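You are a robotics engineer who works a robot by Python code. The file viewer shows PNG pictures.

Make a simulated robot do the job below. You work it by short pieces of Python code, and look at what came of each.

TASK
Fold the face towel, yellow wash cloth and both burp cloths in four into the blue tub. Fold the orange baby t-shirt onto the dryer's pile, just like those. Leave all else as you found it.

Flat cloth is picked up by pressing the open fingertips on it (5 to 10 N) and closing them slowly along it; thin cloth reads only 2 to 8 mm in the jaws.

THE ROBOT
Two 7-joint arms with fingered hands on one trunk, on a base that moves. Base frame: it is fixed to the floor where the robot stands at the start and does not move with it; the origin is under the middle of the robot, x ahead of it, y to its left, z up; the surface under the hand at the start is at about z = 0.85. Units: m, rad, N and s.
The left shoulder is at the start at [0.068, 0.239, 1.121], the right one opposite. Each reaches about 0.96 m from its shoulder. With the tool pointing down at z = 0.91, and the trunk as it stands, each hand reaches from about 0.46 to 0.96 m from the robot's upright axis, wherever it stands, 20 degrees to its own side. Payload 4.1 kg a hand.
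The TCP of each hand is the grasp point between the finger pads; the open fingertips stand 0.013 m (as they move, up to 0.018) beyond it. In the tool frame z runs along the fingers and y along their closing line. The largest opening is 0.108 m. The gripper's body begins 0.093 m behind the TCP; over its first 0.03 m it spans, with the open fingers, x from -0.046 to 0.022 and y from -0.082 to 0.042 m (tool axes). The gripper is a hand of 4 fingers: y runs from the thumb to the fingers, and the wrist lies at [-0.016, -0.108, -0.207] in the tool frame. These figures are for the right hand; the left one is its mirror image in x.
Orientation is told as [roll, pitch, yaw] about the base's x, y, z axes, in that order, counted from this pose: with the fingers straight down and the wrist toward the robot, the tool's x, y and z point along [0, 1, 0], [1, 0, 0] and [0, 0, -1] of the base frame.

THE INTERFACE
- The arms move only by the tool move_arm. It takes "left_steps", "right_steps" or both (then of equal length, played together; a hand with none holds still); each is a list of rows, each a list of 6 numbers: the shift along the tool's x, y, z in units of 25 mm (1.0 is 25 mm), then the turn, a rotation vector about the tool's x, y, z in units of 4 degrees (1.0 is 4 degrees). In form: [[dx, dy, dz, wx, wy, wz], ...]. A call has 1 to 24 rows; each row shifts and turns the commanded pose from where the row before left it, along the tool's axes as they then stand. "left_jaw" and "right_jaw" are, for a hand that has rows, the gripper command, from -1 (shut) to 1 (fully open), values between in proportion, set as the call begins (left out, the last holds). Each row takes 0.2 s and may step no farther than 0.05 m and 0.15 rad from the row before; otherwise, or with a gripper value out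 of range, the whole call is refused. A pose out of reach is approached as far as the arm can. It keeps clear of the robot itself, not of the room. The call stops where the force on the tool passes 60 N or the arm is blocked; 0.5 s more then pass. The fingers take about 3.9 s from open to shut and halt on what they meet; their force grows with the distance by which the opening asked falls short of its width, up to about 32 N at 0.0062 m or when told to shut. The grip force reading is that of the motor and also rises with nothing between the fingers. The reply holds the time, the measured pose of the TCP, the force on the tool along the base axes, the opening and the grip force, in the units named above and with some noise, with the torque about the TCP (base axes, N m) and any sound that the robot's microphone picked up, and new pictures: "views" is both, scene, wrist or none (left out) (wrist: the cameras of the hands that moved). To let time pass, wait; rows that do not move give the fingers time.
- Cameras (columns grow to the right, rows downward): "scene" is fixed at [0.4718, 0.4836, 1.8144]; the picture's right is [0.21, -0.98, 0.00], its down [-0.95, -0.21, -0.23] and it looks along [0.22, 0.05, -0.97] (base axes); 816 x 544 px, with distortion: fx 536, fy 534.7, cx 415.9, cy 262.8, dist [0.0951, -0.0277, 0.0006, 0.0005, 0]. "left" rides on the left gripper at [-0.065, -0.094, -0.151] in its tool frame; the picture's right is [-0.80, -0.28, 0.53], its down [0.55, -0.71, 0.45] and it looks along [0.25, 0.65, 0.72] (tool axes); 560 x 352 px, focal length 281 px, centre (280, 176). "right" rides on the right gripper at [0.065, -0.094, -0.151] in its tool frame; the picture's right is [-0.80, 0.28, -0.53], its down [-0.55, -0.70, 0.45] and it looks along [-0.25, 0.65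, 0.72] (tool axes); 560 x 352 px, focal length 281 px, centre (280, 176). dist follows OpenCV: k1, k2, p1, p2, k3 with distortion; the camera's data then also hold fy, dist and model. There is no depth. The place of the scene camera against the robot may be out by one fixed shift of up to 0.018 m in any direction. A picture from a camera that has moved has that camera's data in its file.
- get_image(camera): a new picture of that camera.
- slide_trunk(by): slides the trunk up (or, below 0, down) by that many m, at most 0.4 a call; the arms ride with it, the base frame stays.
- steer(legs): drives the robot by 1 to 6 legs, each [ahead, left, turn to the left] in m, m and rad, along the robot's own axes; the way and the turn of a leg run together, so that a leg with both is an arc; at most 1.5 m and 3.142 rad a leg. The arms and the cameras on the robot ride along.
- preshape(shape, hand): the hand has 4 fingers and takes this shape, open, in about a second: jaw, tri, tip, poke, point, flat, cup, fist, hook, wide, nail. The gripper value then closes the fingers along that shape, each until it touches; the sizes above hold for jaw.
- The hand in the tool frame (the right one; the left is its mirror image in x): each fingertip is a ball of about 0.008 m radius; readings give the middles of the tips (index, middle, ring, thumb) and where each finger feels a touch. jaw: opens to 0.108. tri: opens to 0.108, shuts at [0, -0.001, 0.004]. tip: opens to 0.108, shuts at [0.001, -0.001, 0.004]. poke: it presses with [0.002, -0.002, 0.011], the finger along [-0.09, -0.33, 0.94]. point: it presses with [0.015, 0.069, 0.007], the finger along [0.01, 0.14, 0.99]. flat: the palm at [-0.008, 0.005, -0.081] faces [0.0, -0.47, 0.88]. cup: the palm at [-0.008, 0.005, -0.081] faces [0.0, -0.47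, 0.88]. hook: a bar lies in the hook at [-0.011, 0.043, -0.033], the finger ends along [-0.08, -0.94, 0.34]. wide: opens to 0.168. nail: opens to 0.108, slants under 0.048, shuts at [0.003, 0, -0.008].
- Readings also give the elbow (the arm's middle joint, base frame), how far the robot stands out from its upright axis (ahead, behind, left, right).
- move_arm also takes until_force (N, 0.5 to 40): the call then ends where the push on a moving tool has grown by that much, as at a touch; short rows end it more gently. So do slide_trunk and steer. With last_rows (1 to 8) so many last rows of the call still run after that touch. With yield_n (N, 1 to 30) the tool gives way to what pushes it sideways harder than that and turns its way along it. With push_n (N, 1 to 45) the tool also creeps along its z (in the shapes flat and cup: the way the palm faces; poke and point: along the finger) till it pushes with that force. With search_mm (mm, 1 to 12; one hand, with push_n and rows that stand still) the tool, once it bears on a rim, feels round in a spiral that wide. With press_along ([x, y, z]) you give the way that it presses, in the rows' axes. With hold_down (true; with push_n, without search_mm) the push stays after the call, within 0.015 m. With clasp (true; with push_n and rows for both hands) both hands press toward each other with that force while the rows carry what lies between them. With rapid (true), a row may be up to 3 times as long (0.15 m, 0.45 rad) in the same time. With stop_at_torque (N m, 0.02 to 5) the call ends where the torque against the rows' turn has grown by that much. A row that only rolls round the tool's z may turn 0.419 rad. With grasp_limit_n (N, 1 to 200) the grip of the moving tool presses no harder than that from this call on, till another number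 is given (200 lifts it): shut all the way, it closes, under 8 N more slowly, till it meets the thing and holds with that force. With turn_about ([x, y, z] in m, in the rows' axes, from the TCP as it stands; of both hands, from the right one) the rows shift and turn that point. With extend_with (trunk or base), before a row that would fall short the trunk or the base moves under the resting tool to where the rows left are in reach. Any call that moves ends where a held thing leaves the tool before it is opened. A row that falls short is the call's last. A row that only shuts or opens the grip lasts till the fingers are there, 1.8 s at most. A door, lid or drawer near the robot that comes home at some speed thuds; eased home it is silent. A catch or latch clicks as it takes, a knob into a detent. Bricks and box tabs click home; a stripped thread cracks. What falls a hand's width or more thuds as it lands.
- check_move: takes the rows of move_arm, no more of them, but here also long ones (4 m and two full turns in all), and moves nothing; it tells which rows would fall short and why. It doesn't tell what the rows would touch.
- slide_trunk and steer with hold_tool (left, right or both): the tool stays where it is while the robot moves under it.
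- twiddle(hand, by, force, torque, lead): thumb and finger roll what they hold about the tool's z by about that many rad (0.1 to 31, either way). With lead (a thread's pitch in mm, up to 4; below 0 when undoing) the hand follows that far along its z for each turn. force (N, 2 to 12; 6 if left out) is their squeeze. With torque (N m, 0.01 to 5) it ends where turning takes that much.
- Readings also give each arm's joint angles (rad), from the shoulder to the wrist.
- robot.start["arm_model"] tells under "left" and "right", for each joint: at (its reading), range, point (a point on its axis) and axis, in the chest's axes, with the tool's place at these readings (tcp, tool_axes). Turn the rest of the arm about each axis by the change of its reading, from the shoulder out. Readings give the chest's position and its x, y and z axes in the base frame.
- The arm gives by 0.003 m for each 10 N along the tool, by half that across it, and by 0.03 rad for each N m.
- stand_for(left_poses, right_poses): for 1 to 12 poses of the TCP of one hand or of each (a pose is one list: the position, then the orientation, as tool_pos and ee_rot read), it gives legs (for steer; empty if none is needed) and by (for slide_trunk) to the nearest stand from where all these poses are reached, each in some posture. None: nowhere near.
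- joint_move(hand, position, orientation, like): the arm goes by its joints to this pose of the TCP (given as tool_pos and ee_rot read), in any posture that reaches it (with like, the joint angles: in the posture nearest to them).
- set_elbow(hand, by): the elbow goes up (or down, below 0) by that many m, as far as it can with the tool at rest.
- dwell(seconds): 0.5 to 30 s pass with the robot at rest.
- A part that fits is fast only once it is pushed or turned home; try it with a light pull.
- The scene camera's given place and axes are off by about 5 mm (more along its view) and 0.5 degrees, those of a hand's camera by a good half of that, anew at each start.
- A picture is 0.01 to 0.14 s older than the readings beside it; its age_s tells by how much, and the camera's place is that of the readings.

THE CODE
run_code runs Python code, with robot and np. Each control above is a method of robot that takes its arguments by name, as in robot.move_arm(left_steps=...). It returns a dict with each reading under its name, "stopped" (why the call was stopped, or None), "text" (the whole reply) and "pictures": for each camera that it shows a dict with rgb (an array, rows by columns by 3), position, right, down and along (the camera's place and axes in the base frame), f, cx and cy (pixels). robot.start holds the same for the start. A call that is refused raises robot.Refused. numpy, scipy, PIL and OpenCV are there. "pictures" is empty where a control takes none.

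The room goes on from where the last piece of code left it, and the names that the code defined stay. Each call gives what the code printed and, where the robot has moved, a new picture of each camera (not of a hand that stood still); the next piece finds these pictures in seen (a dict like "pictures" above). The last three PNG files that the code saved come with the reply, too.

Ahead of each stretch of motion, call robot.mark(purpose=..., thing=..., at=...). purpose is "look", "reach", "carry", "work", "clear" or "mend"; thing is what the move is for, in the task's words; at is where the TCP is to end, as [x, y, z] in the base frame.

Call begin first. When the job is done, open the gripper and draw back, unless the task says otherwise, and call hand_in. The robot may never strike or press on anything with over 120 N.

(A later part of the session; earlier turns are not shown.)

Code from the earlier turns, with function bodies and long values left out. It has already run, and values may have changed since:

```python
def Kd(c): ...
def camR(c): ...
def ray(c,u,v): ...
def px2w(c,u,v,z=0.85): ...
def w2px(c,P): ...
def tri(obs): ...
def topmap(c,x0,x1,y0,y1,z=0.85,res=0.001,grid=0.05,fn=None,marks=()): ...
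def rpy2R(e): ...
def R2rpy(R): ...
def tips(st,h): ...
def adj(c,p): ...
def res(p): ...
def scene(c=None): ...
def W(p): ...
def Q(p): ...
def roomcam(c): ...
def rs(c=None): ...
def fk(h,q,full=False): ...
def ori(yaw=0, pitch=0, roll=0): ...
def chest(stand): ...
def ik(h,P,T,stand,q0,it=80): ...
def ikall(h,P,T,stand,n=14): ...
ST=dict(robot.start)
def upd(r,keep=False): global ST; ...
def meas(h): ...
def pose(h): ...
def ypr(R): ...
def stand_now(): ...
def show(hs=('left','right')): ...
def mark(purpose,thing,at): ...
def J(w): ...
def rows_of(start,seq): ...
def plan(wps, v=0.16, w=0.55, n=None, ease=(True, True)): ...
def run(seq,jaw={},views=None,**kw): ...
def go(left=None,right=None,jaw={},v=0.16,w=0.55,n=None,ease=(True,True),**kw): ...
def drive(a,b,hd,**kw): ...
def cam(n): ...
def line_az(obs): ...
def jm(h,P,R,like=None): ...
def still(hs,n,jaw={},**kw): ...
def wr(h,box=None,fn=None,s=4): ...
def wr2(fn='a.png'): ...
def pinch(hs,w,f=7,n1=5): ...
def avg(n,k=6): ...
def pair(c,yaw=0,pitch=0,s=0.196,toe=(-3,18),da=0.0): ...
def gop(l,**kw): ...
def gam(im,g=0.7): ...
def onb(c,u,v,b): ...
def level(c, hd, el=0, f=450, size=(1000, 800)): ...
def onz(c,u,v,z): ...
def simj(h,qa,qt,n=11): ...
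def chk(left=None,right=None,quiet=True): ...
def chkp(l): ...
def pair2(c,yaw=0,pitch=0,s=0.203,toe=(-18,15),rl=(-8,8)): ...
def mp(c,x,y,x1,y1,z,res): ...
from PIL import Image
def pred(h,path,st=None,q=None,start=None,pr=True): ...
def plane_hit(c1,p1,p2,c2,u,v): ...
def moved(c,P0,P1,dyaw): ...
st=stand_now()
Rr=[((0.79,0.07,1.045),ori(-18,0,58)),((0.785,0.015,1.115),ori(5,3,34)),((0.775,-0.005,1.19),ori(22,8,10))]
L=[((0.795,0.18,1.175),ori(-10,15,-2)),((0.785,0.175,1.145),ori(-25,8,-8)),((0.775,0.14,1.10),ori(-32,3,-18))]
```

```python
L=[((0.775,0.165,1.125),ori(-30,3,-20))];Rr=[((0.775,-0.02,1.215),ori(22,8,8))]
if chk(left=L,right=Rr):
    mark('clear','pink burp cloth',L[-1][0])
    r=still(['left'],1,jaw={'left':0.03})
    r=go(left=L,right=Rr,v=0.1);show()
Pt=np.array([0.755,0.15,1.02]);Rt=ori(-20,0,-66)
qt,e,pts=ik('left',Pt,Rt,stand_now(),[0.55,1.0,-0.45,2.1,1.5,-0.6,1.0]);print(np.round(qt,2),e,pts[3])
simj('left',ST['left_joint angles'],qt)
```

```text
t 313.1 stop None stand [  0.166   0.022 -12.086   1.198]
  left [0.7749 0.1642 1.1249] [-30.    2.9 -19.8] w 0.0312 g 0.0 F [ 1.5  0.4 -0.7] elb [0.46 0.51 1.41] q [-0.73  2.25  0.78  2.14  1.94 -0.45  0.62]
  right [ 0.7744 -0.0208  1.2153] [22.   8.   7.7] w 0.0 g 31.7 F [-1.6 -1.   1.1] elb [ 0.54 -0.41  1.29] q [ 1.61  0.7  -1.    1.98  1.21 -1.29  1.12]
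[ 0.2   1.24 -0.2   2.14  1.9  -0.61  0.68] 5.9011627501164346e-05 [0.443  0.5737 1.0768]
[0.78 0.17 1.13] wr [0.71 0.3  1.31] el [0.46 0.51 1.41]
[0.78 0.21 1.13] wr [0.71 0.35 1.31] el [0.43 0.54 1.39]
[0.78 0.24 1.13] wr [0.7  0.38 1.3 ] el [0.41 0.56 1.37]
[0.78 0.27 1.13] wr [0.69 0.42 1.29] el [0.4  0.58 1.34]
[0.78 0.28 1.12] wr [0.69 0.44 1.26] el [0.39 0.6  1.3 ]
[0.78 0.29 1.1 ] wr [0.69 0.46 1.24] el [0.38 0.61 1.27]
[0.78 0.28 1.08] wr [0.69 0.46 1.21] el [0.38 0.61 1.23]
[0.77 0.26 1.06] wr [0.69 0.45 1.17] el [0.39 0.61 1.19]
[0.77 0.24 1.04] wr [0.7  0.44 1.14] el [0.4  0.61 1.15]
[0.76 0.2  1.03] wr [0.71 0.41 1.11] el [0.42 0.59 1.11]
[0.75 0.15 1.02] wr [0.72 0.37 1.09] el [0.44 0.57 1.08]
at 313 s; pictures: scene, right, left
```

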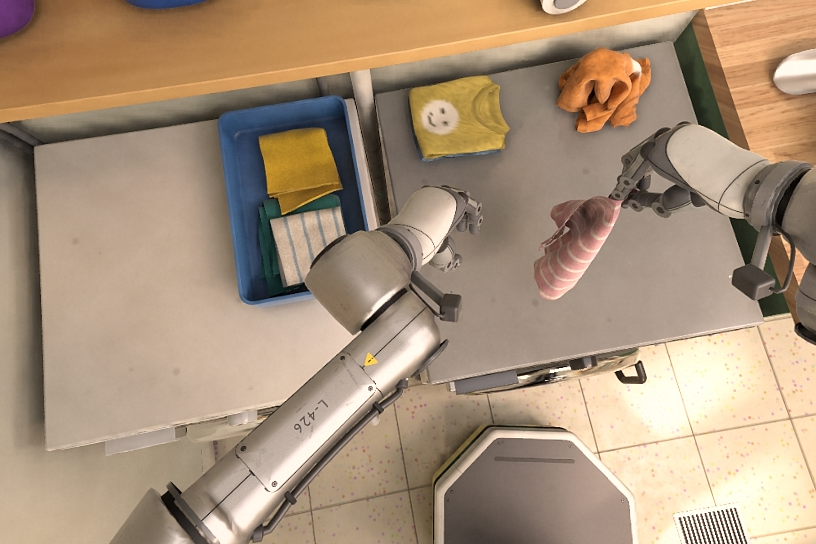

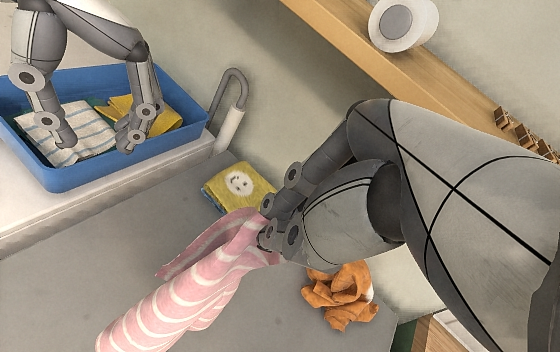

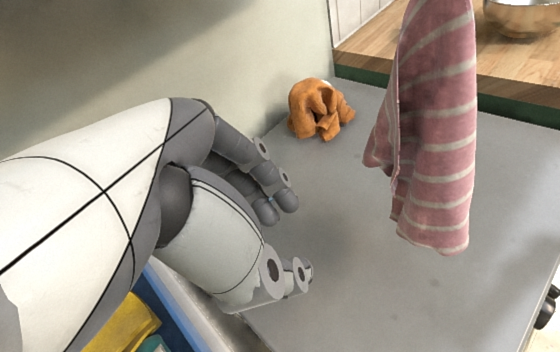

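```python
cl0=avg('left',2)
mark('reach','pink burp cloth',Pt)
qt,e,pts=ik('left',Pt,Rt,stand_now(),[0.75,1.0,-0.7,2.1,1.7,-0.6,1.0]);print(np.round(qt,2),e,pts[3])
r=jm('left',Pt,Rt,like=qt);show()
cl=avg('left',3);cr=avg('right',3);cs=avg('scene',3)
LL=level(cl,-68,-10,f=800,size=(1100,1000));Image.fromarray(LL['rgb']).save('l.png')
Image.fromarray(cr['rgb']).crop((60,152,310,352)).resize((1000,800),Image.LANCZOS).save('r.png')
Image.fromarray(cs['rgb']).crop((500,170,660,320)).resize((960,900),Image.LANCZOS).save('s.png')
```

```text
[ 0.27  1.36 -0.33  2.13  2.05 -0.49  0.58] 4.661108363358335e-05 [0.4516 0.5825 1.1205]
t 319.0 stop None stand [  0.166   0.022 -12.086   1.198]
  left [0.7546 0.1493 1.0199] [-19.9  -0.  -66.1] w 0.0312 g 0.0 F [2.3 2.5 2.3] elb [0.44 0.58 1.12] q [ 0.24  1.34 -0.29  2.13  2.03 -0.52  0.59]
  right [ 0.7745 -0.0198  1.2157] [22.   8.   7.7] w 0.0 g 32.1 F [-2.5 -2.1 -1.6] elb [ 0.54 -0.41  1.29] q [ 1.61  0.7  -1.    1.98  1.21 -1.29  1.12]
at 319 s; pictures: scene, left, l.png, r.png, s.png
```

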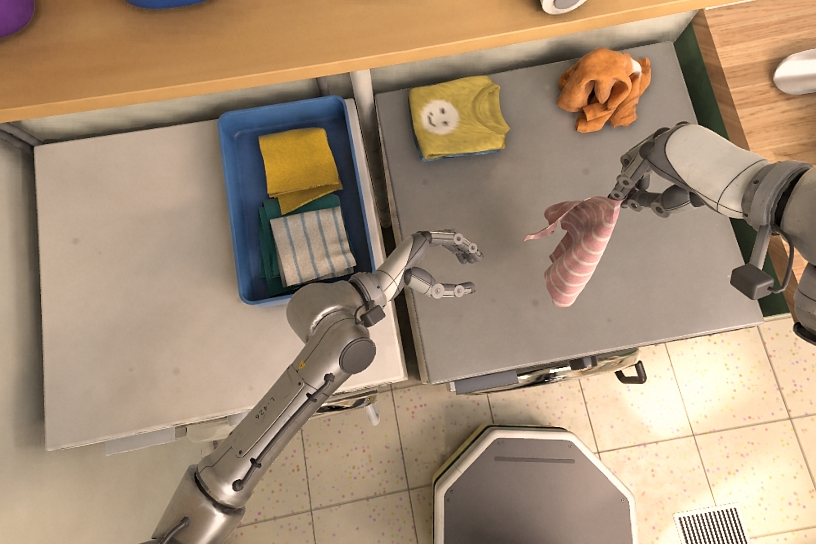

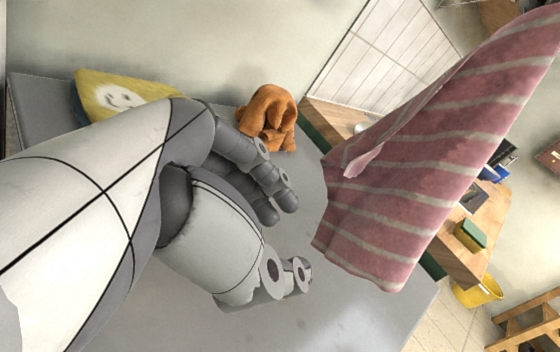

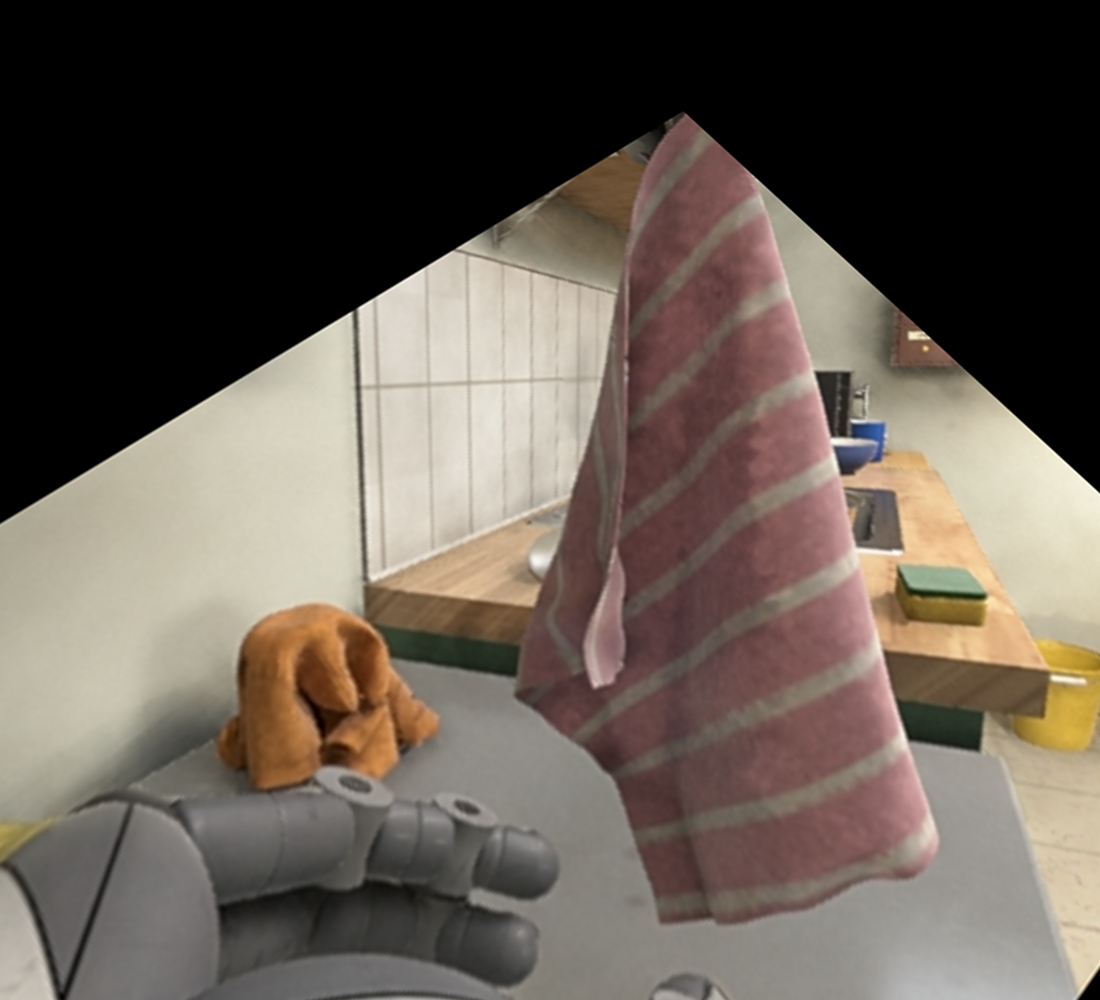

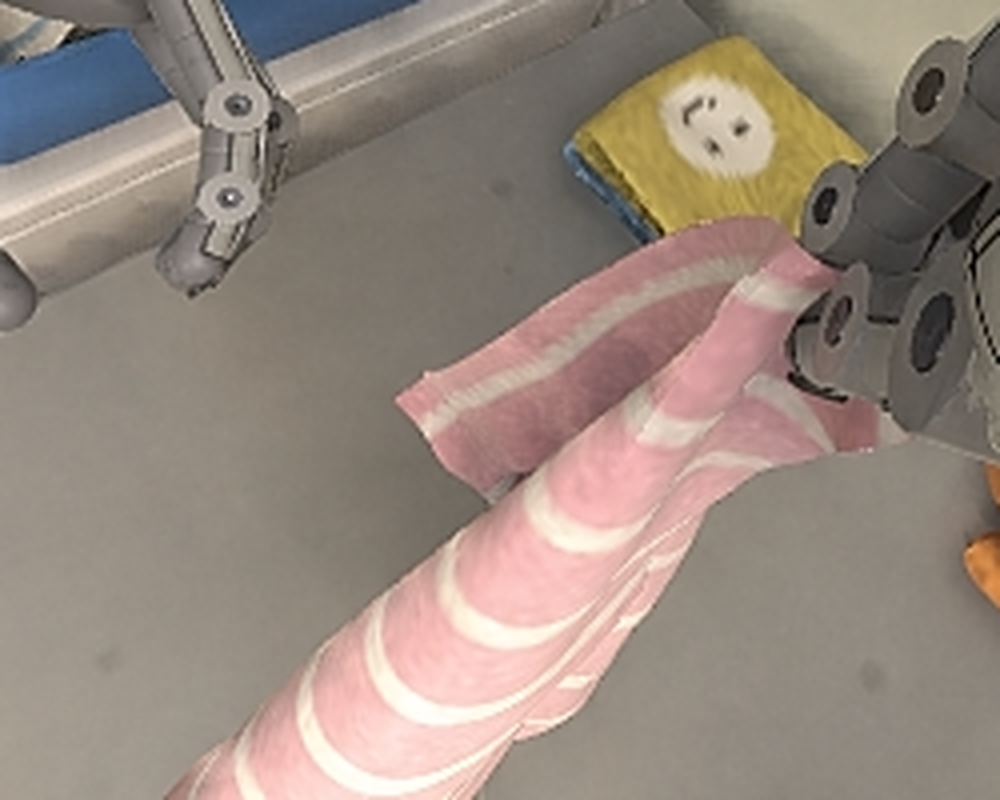

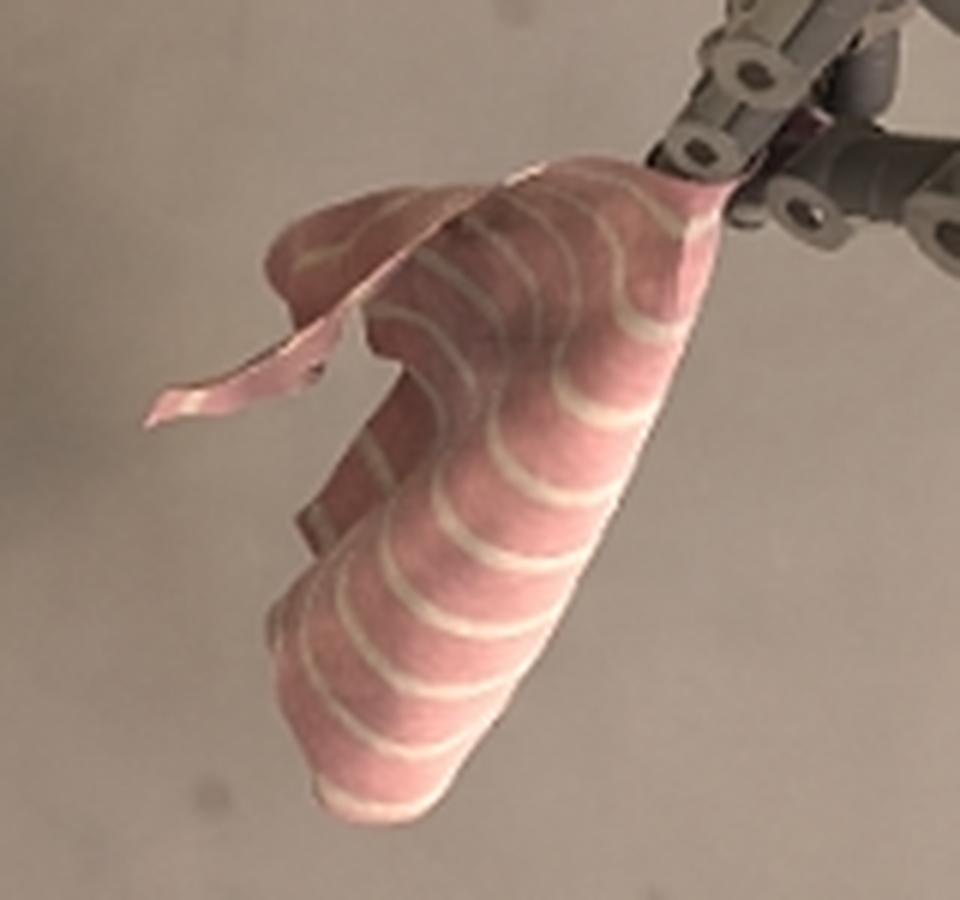

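```python
print(tri([(LL,597,688),(cr,158.75,252)]),tri([(LL,597,688),(cs,524.2,241.2)]),tri([(cr,158.75,252),(cs,524.2,241.2)]))
C=tri([(LL,597,688),(cr,158.75,252),(cs,524.2,241.2)])[0];print(C,np.linalg.norm(C-meas('right')[0]))
print('bottom edge point',px2w(cs,500+325/6,170+375/6,C[2]-0.005))
c2=cam('scene');a=Image.fromarray(c2['rgb']).crop((500,170,660,320)).resize((640,600),Image.LANCZOS)
c3=cam('right');b=Image.fromarray(c3['rgb']).crop((60,152,310,352)).resize((1000,800),Image.LANCZOS)
im=Image.new('RGB',(1640,800));im.paste(b,(0,0));im.paste(a,(1000,0));im.save('a.png')
```

```text
(array([0.7815, 0.0622, 1.0396]), [0.0016474777352692008, 0.0016474777352692377]) (array([0.7806, 0.0619, 1.0389]), [0.0005077642406726532, 0.0005077642406727427]) (array([0.7815, 0.0623, 1.0416]), [0.0009996278914127328, 0.000999627891412643])
[0.7813 0.0622 1.0396] 0.19437426097008123
bottom edge point [0.7873 0.0137 1.0346]
at 319 s; pictures: a.png
```

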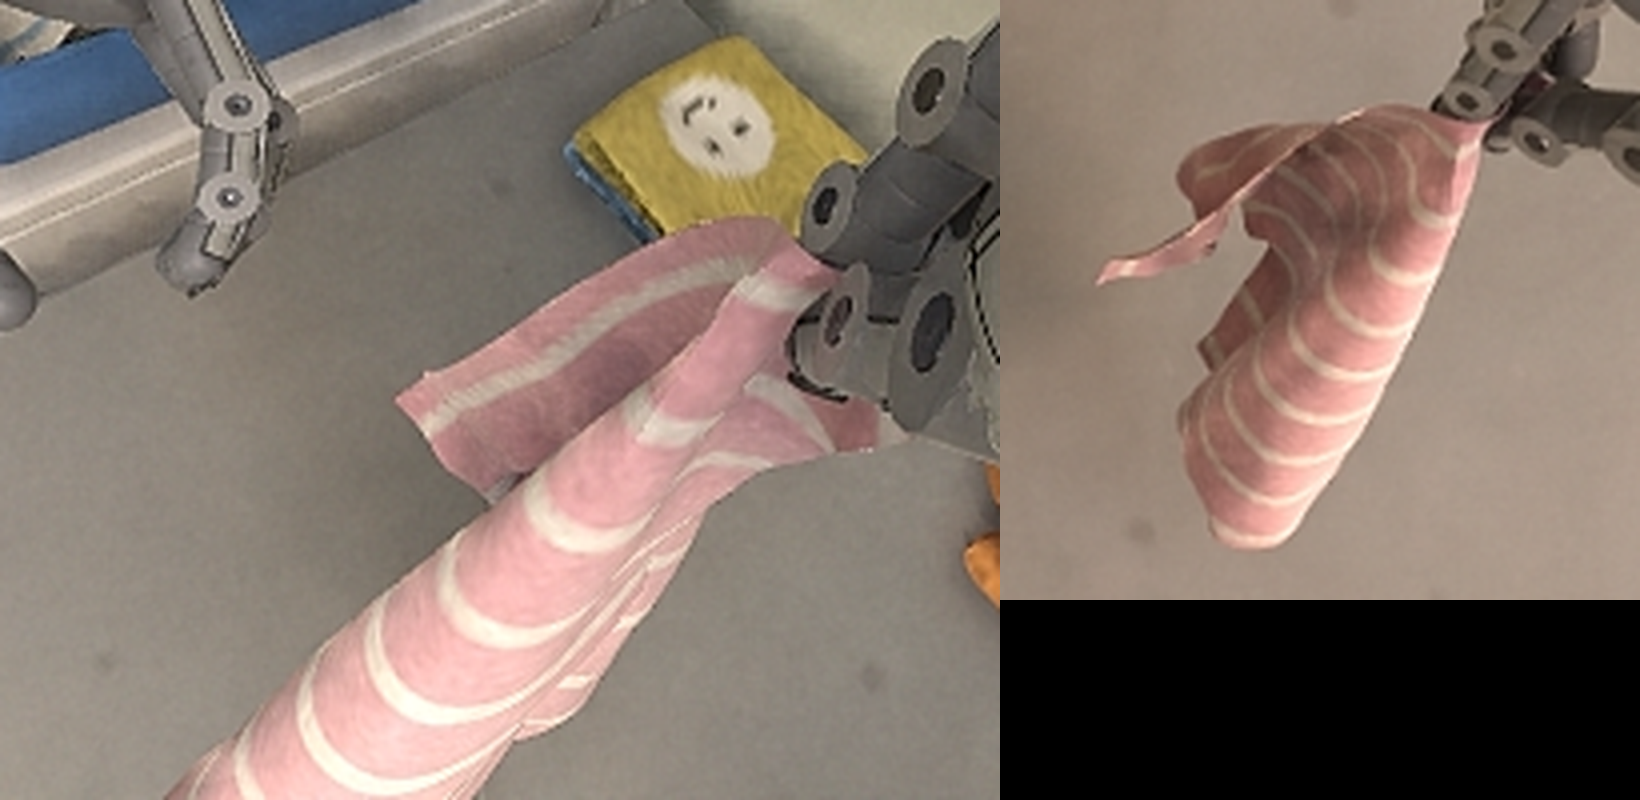

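```python
Rg=ori(-8,0,-66);e1=np.array([0.03,-0.42,0.9]);e2=np.array([0.11,-0.9,-0.42])
Pg=C+0.016*e1+0.015*e2
path=[(Pg-0.04*Rg[:,2],Rg),(Pg,Rg)]
pred('left',path)
if chk(left=path):
    mark('reach','pink burp cloth',Pg)
    r=go(left=path,v=0.1);show()
wr2()
c2=cam('scene');Image.fromarray(c2['rgb']).crop((470,170,660,320)).resize((950,750),Image.LANCZOS).save('s.png')
```

```text
left [ 0.42  1.21 -0.5   2.26  1.   -0.49  1.6 ] 0.0 elb [0.49 0.55 1.08] wr [0.71 0.29 1.13]
left [ 0.43  1.07 -0.53  2.26  0.85 -0.58  1.66] 0.0 elb [0.51 0.52 1.04] wr [0.7  0.25 1.12]
t 321.1 stop None stand [  0.166   0.022 -12.086   1.198]
  left [0.7832 0.0422 1.0473] [ -8.1   0.1 -65.7] w 0.0312 g 0.0 F [0.4 3.4 0.7] elb [0.5  0.52 1.05] q [ 0.44  1.1  -0.55  2.26  0.85 -0.55  1.67]
  right [ 0.7747 -0.02    1.2153] [22.   8.   7.7] w 0.0 g 31.8 F [-2.4 -3.  -1.2] elb [ 0.54 -0.41  1.29] q [ 1.61  0.7  -1.    1.98  1.2  -1.29  1.12]
at 321 s; pictures: scene, left, a.png, s.png
```

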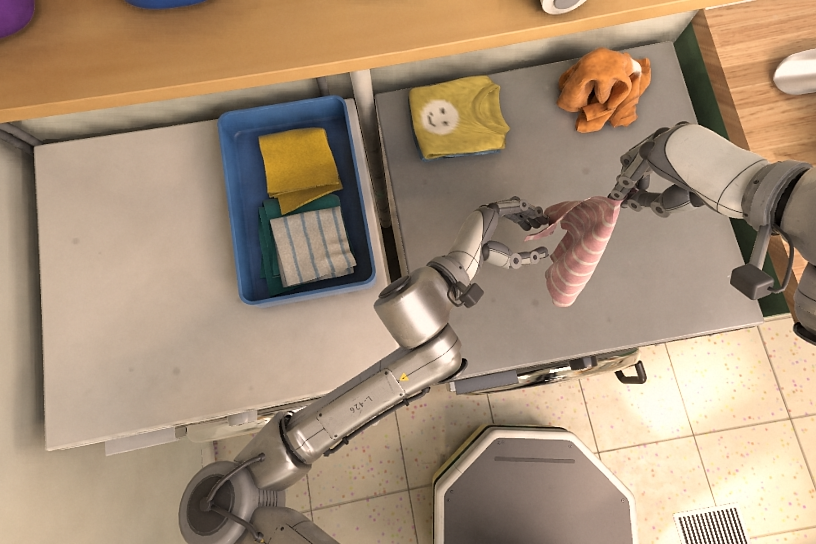

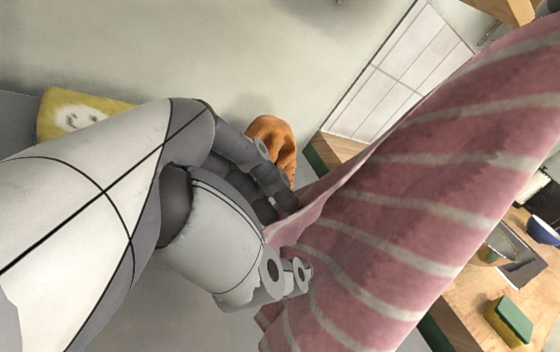

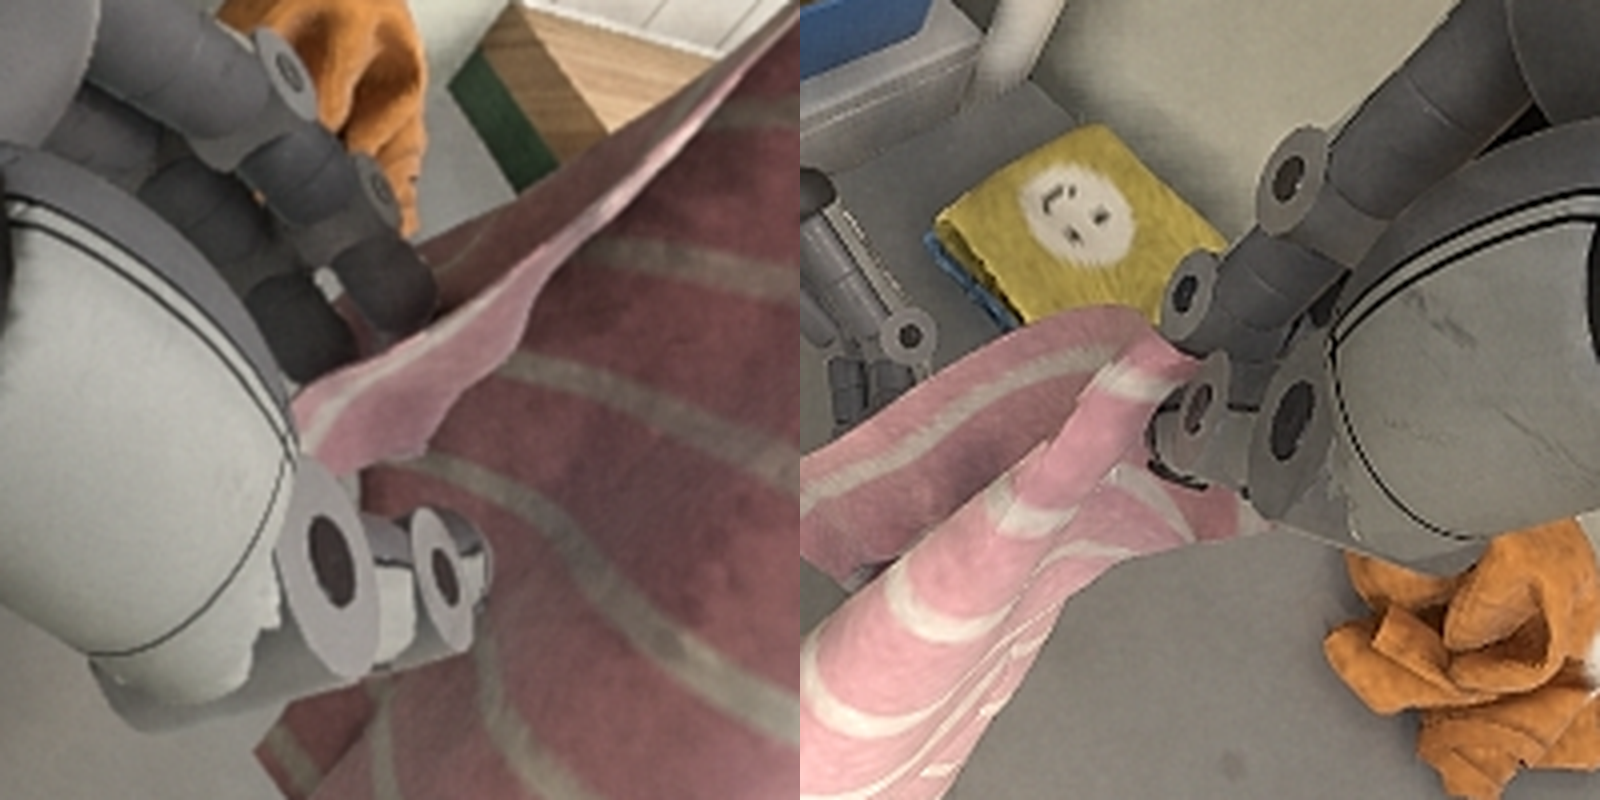

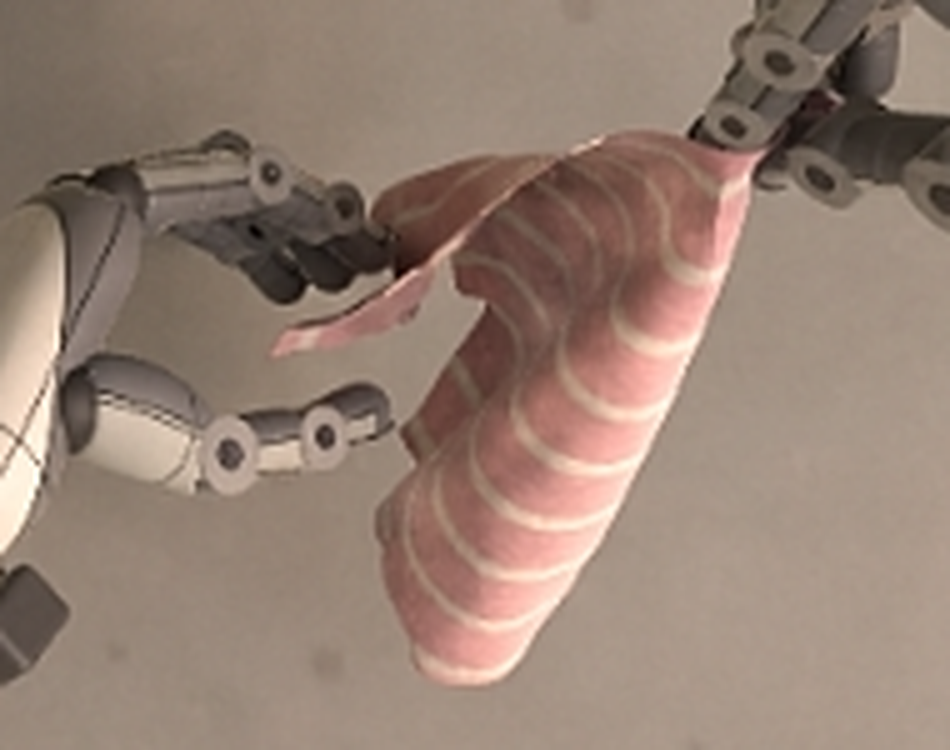

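```python
r=still(['left'],2,jaw={'left':0});show(['left'])
pl,pr_=pair2((0.775,0.045,1.16),s=0.178,toe=(-20,18))
L=[((0.78,0.095,1.085),ori(-17,0,-42)),pl];Rr=[((0.775,-0.032,1.195),ori(20,5,8)),pr_]
pred('left',L);pred('right',Rr)
print([round(float(np.linalg.norm(np.subtract(a[0],b[0]))),3) for a,b in zip(L,Rr)],np.linalg.norm(meas('left')[0]-meas('right')[0]))
if chk(left=L,right=Rr):
    mark('work','pink burp cloth',pl[0])
    r=go(left=L,right=Rr,v=0.13,w=0.6);show()
    Image.fromarray(cam('right')['rgb']).resize((1120,704),Image.LANCZOS).save('r.png')
    Image.fromarray(cam('left')['rgb']).resize((1120,704),Image.LANCZOS).save('l.png')
    c2=cam('scene');Image.fromarray(c2['rgb']).crop((440,150,680,340)).resize((1200,950),Image.LANCZOS).save('s.png')
```

```text
t 323.8 stop None stand [  0.166   0.022 -12.086   1.198]
  left [0.7834 0.0425 1.0473] [ -8.2   0.1 -65.7] w 0.0 g 32.2 F [0.8 4.  0.6] elb [0.5  0.52 1.05] q [ 0.44  1.1  -0.55  2.26  0.85 -0.55  1.67]
left [ 0.78  1.4  -0.68  2.28  1.31 -0.73  1.31] 0.0001 elb [0.52 0.55 1.19] wr [0.72 0.27 1.23]
left [ 1.21  1.4  -0.77  2.31  1.37 -1.34  1.15] 0.0 elb [0.56 0.52 1.26] wr [0.69 0.21 1.36]
right [ 1.59  0.71 -1.01  1.97  1.23 -1.31  1.12] 0.0 elb [ 0.54 -0.41  1.28] wr [ 0.67 -0.12  1.39]
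right [ 1.56  0.71 -1.05  1.96  1.26 -1.33  1.13] 0.0 elb [ 0.54 -0.42  1.26] wr [ 0.69 -0.12  1.36]
[0.168, 0.178] 0.17934578333487536
t 326.6 stop None stand [  0.166   0.022 -12.086   1.199]
  left [0.7754 0.1349 1.1607] [-19.9  -0.2  -8.4] w 0.0 g 32.3 F [ 0.2  0.9 -0.8] elb [0.55 0.52 1.27] q [ 1.21  1.42 -0.77  2.31  1.38 -1.32  1.15]
  right [ 0.7751 -0.0441  1.1599] [18.  -0.2  8. ] w 0.0 g 31.4 F [-1.2 -0.8  1.5] elb [ 0.54 -0.42  1.27] q [ 1.56  0.7  -1.04  1.96  1.25 -1.34  1.14]
at 328 s; pictures: scene, right, left, r.png, l.png, s.png
```

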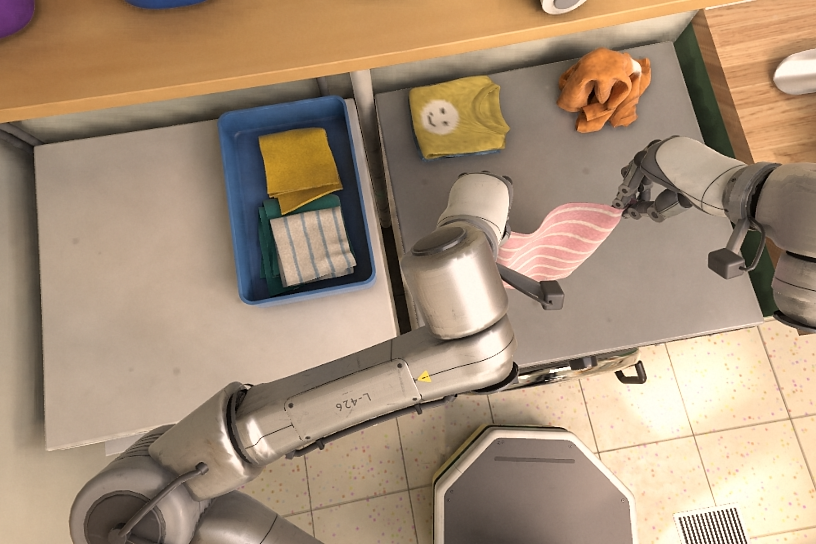

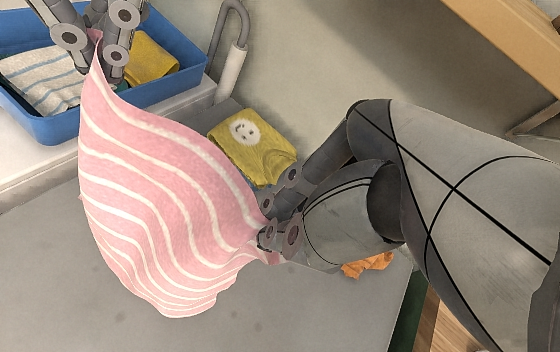

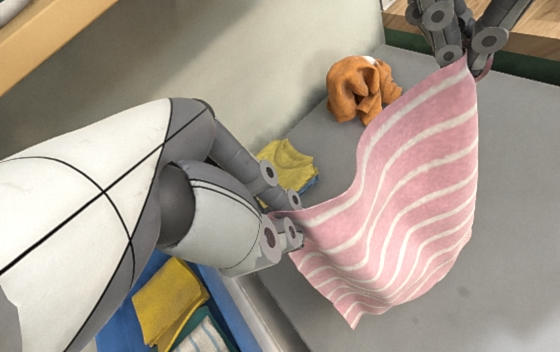

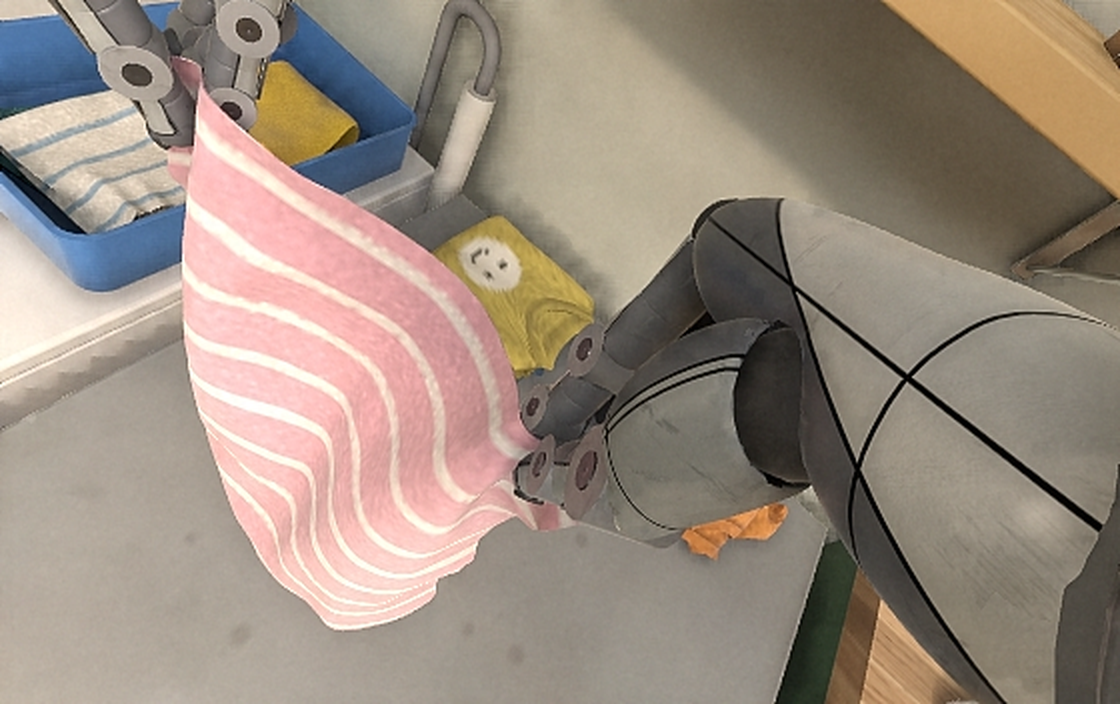

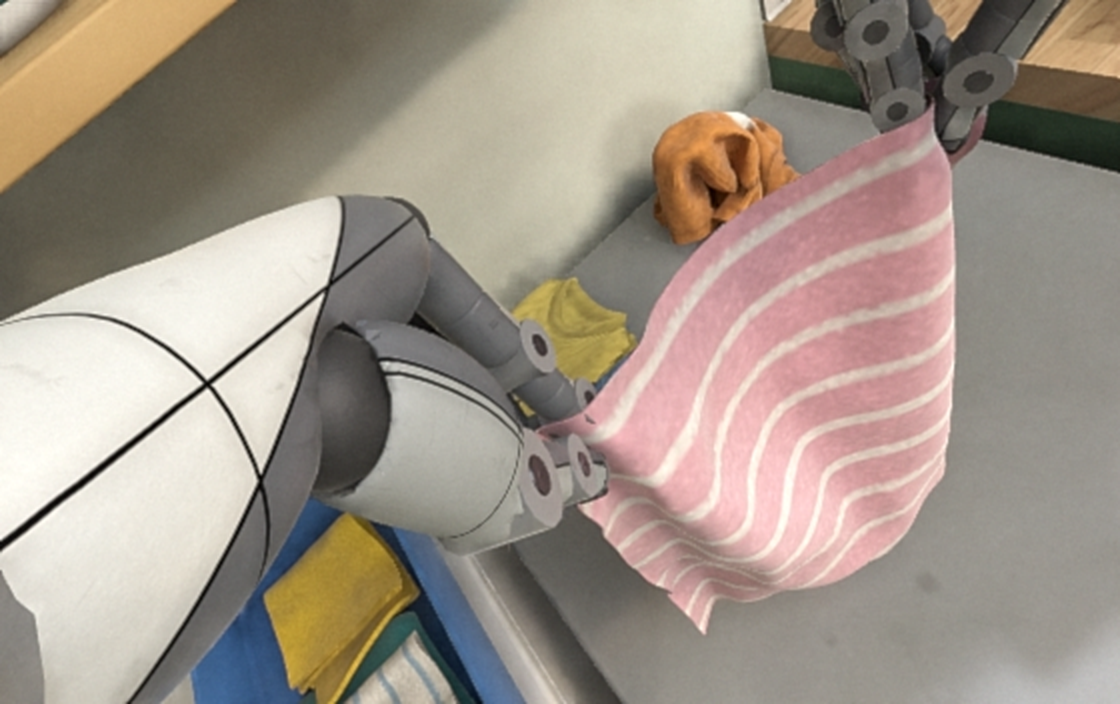

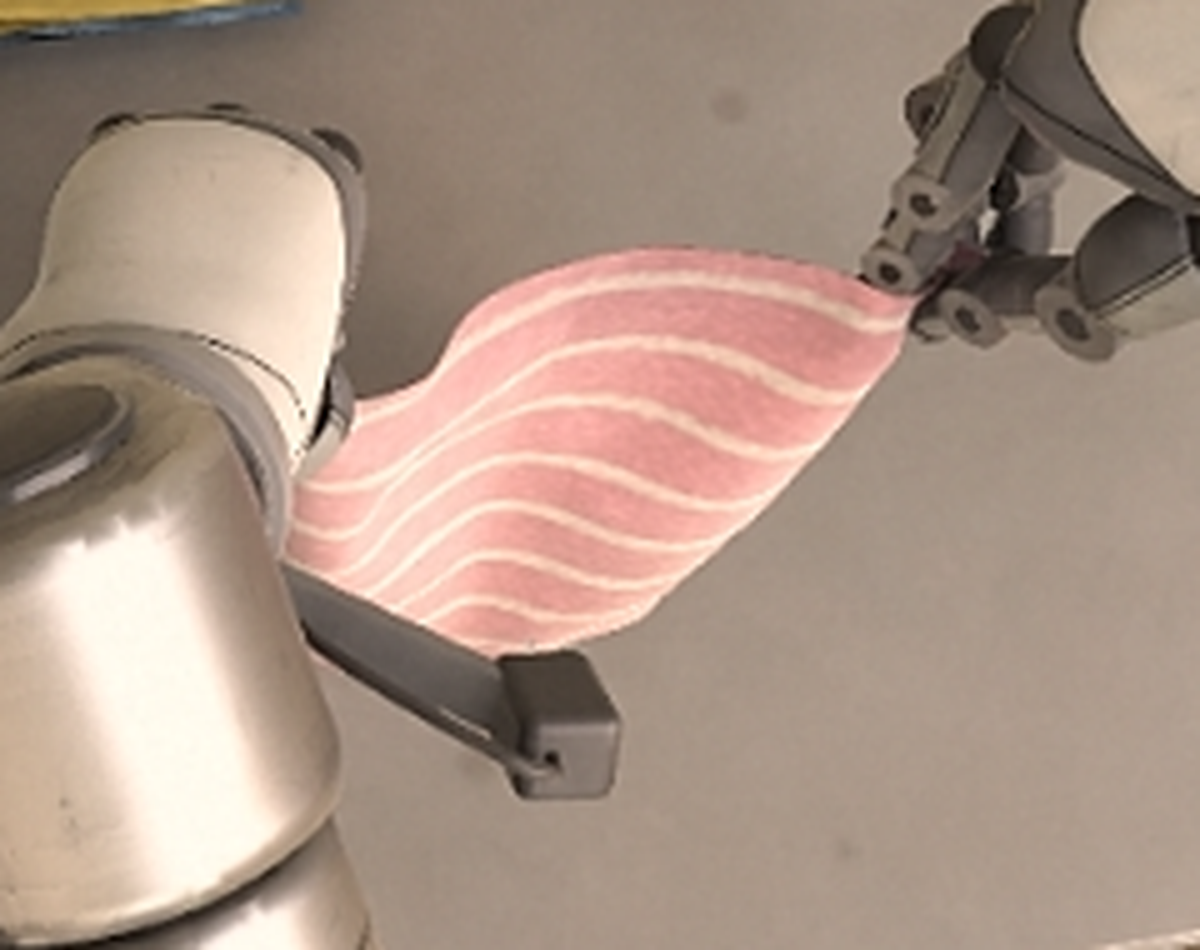

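```python
cl=cam('left');cr=cam('right')
print(tri([(cl,705/2,632/2),(cr,79,197)]))
for z in (0.88,0.9,0.92):print(px2w(cl,705/2,632/2,z))
p=[pair2((0.785,0.045,1.135),s=0.193,toe=(-18,16))]
if chkp(p):
    mark('work','pink burp cloth',(0.785,0.14,1.135))
    r=gop(p,v=0.08);show()
    cl=avg('left',2);cr=avg('right',2);cs=avg('scene',2)
    Image.fromarray(cr['rgb']).resize((1120,704),Image.LANCZOS).save('r.png')
    Image.fromarray(cl['rgb']).resize((1120,704),Image.LANCZOS).save('l.png')
    Image.fromarray(cs['rgb']).crop((440,150,680,340)).resize((1200,950),Image.LANCZOS).save('s.png')
```

```text
(array([0.7568, 0.1507, 0.9528]), [0.0026130783213596616, 0.002613078321359889])
[0.7766 0.1555 0.88  ]
[0.7719 0.1542 0.9   ]
[0.7672 0.1529 0.92  ]
t 332.5 stop None stand [  0.166   0.022 -12.086   1.199]
  left [0.7849 0.1406 1.134 ] [-18.    0.1  -8. ] w 0.0 g 32.1 F [1.5 0.5 0.9] elb [0.55 0.52 1.25] q [ 1.15  1.42 -0.79  2.32  1.29 -1.3   1.18]
  right [ 0.7843 -0.0513  1.1353] [15.9  0.2  8.1] w 0.0 g 32.2 F [ 0.9 -1.5 -0.7] elb [ 0.54 -0.42  1.25] q [ 1.52  0.7  -1.07  1.96  1.18 -1.32  1.17]
at 333 s; pictures: scene, right, left, r.png, l.png, s.png
```

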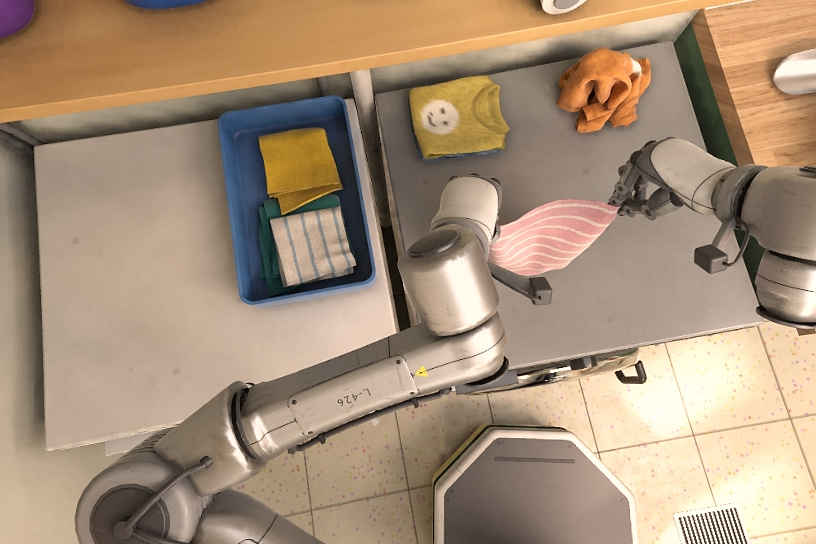

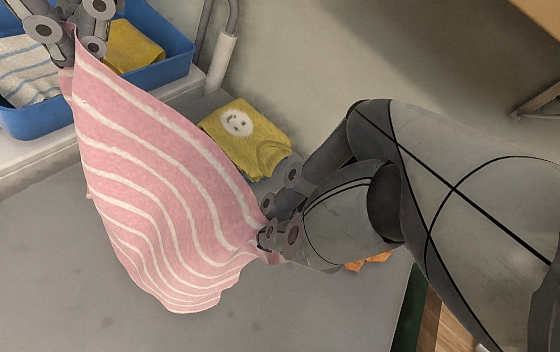

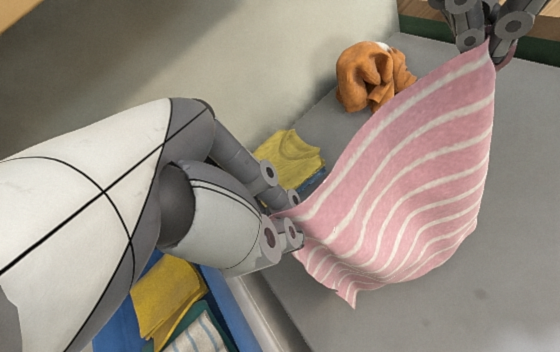

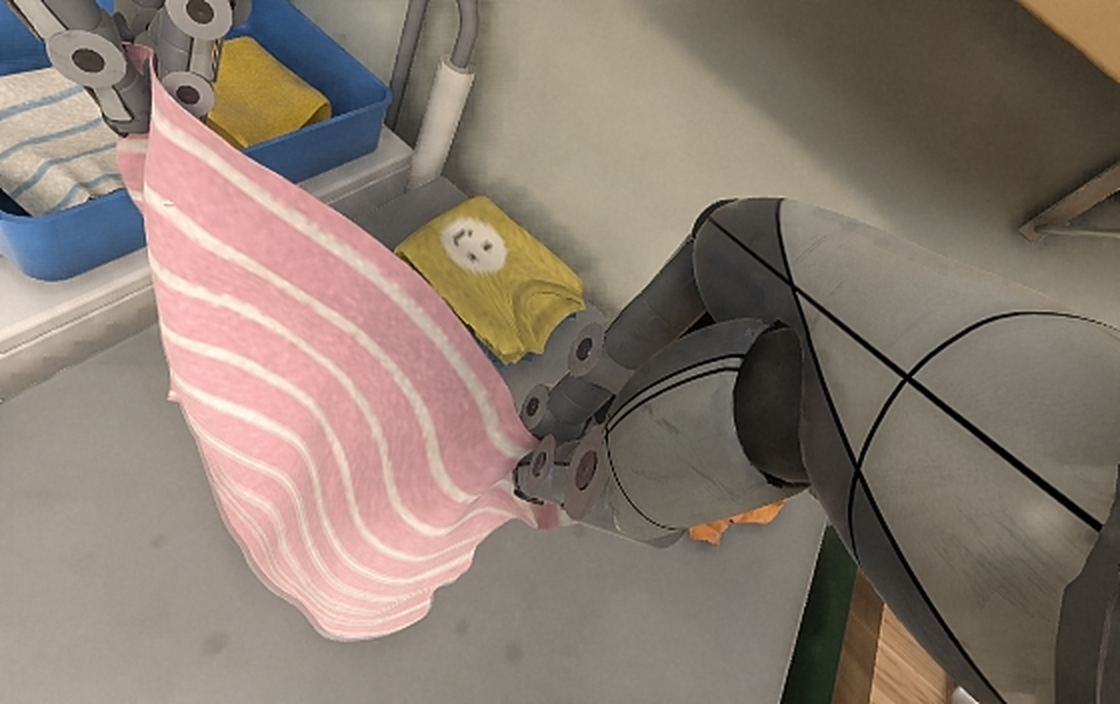

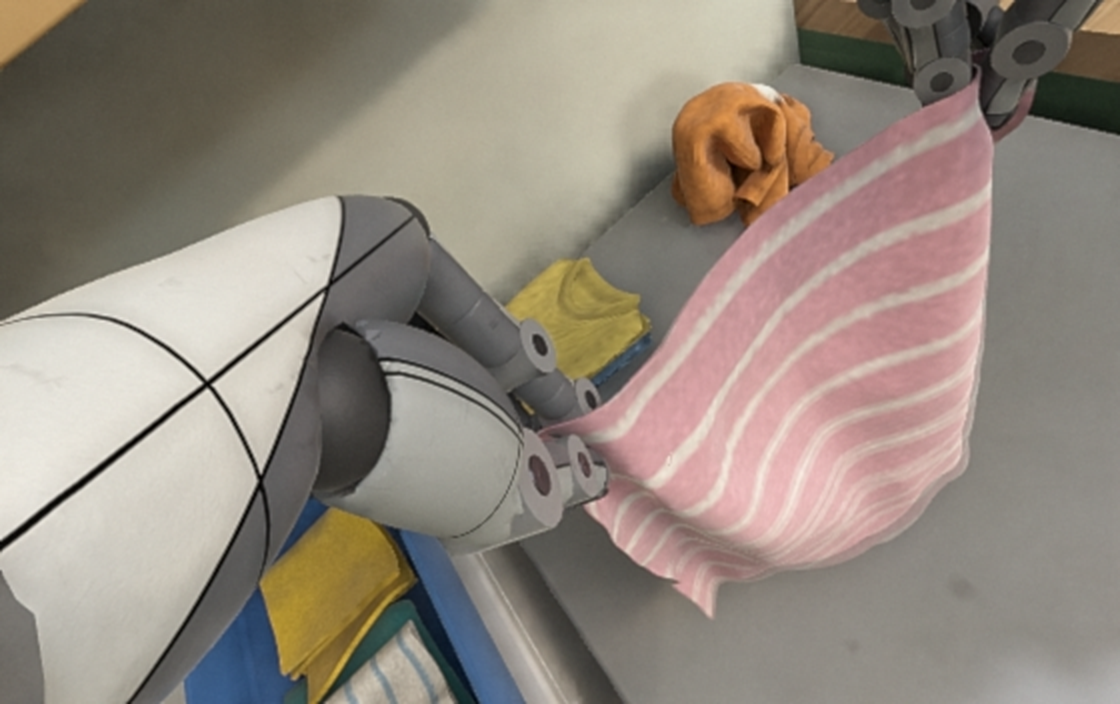

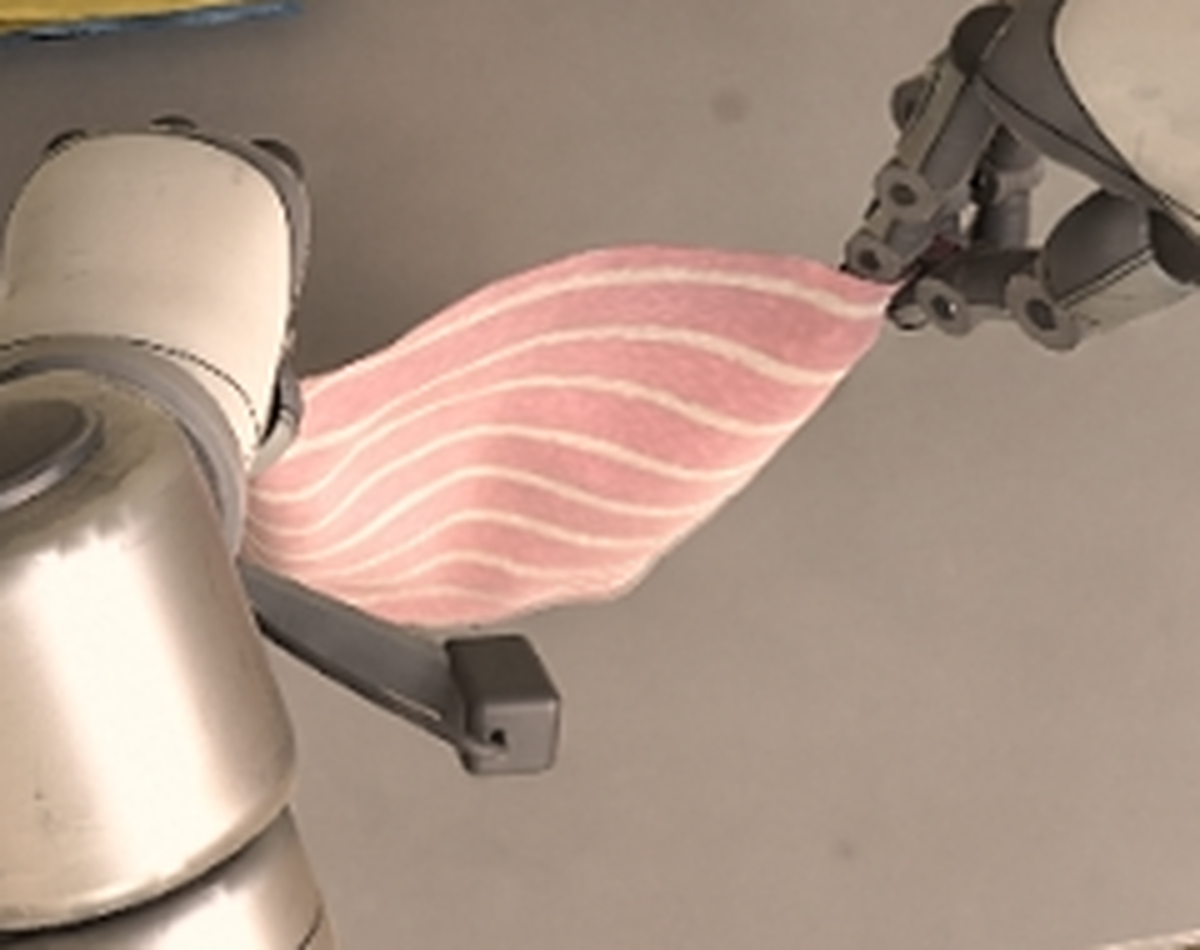

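```python
cl=cam('left');cr=cam('right')
print(tri([(cl,712/2,617/2),(cr,168/2,398/2)]))
S=0.198;T=(-18,16)
p=[pair2((a,0.045,z),pitch=pt,s=S,toe=T) for a,z,pt in ((0.795,1.075,0),(0.832,1.047,5),(0.879,1.010,10),(0.92,0.972,8),(0.937,0.954,5))]
if chkp(p):
    mark('work','pink burp cloth',p[-1][0][0])
    r=gop(p,v=0.11);show()
    cs=avg('scene',2);cl=avg('left',2);cr=avg('right',2)
    im=Image.new('RGB',(1800,700))
    for i,c in enumerate((cl,cs,cr)): im.paste(topmap(c,0.72,1.0,-0.105,0.195,z=0.852,res=0.0005),(600*i,0))
    im.crop((0,0,1800,560)).save('a.png')
```

```text
(array([0.7795, 0.1495, 0.9052]), [0.0008103175456506102, 0.0008103175456505665])
t 337.4 stop None stand [  0.166   0.022 -12.086   1.198]
  left [0.9369 0.145  0.9546] [-18.1   4.8  -6.2] w 0.0 g 32.0 F [0.5 0.9 0.3] elb [0.59 0.47 1.14] q [ 0.93  1.13 -0.98  1.85  0.87 -0.97  0.98]
  right [ 0.9374 -0.0533  0.9542] [15.9  4.8  6.7] w 0.0 g 31.7 F [-1.4 -0.6 -1.3] elb [ 0.56 -0.35  1.15] q [ 1.35  0.44 -1.27  1.38  0.93 -0.91  0.92]
at 338 s; pictures: scene, right, left, a.png
```

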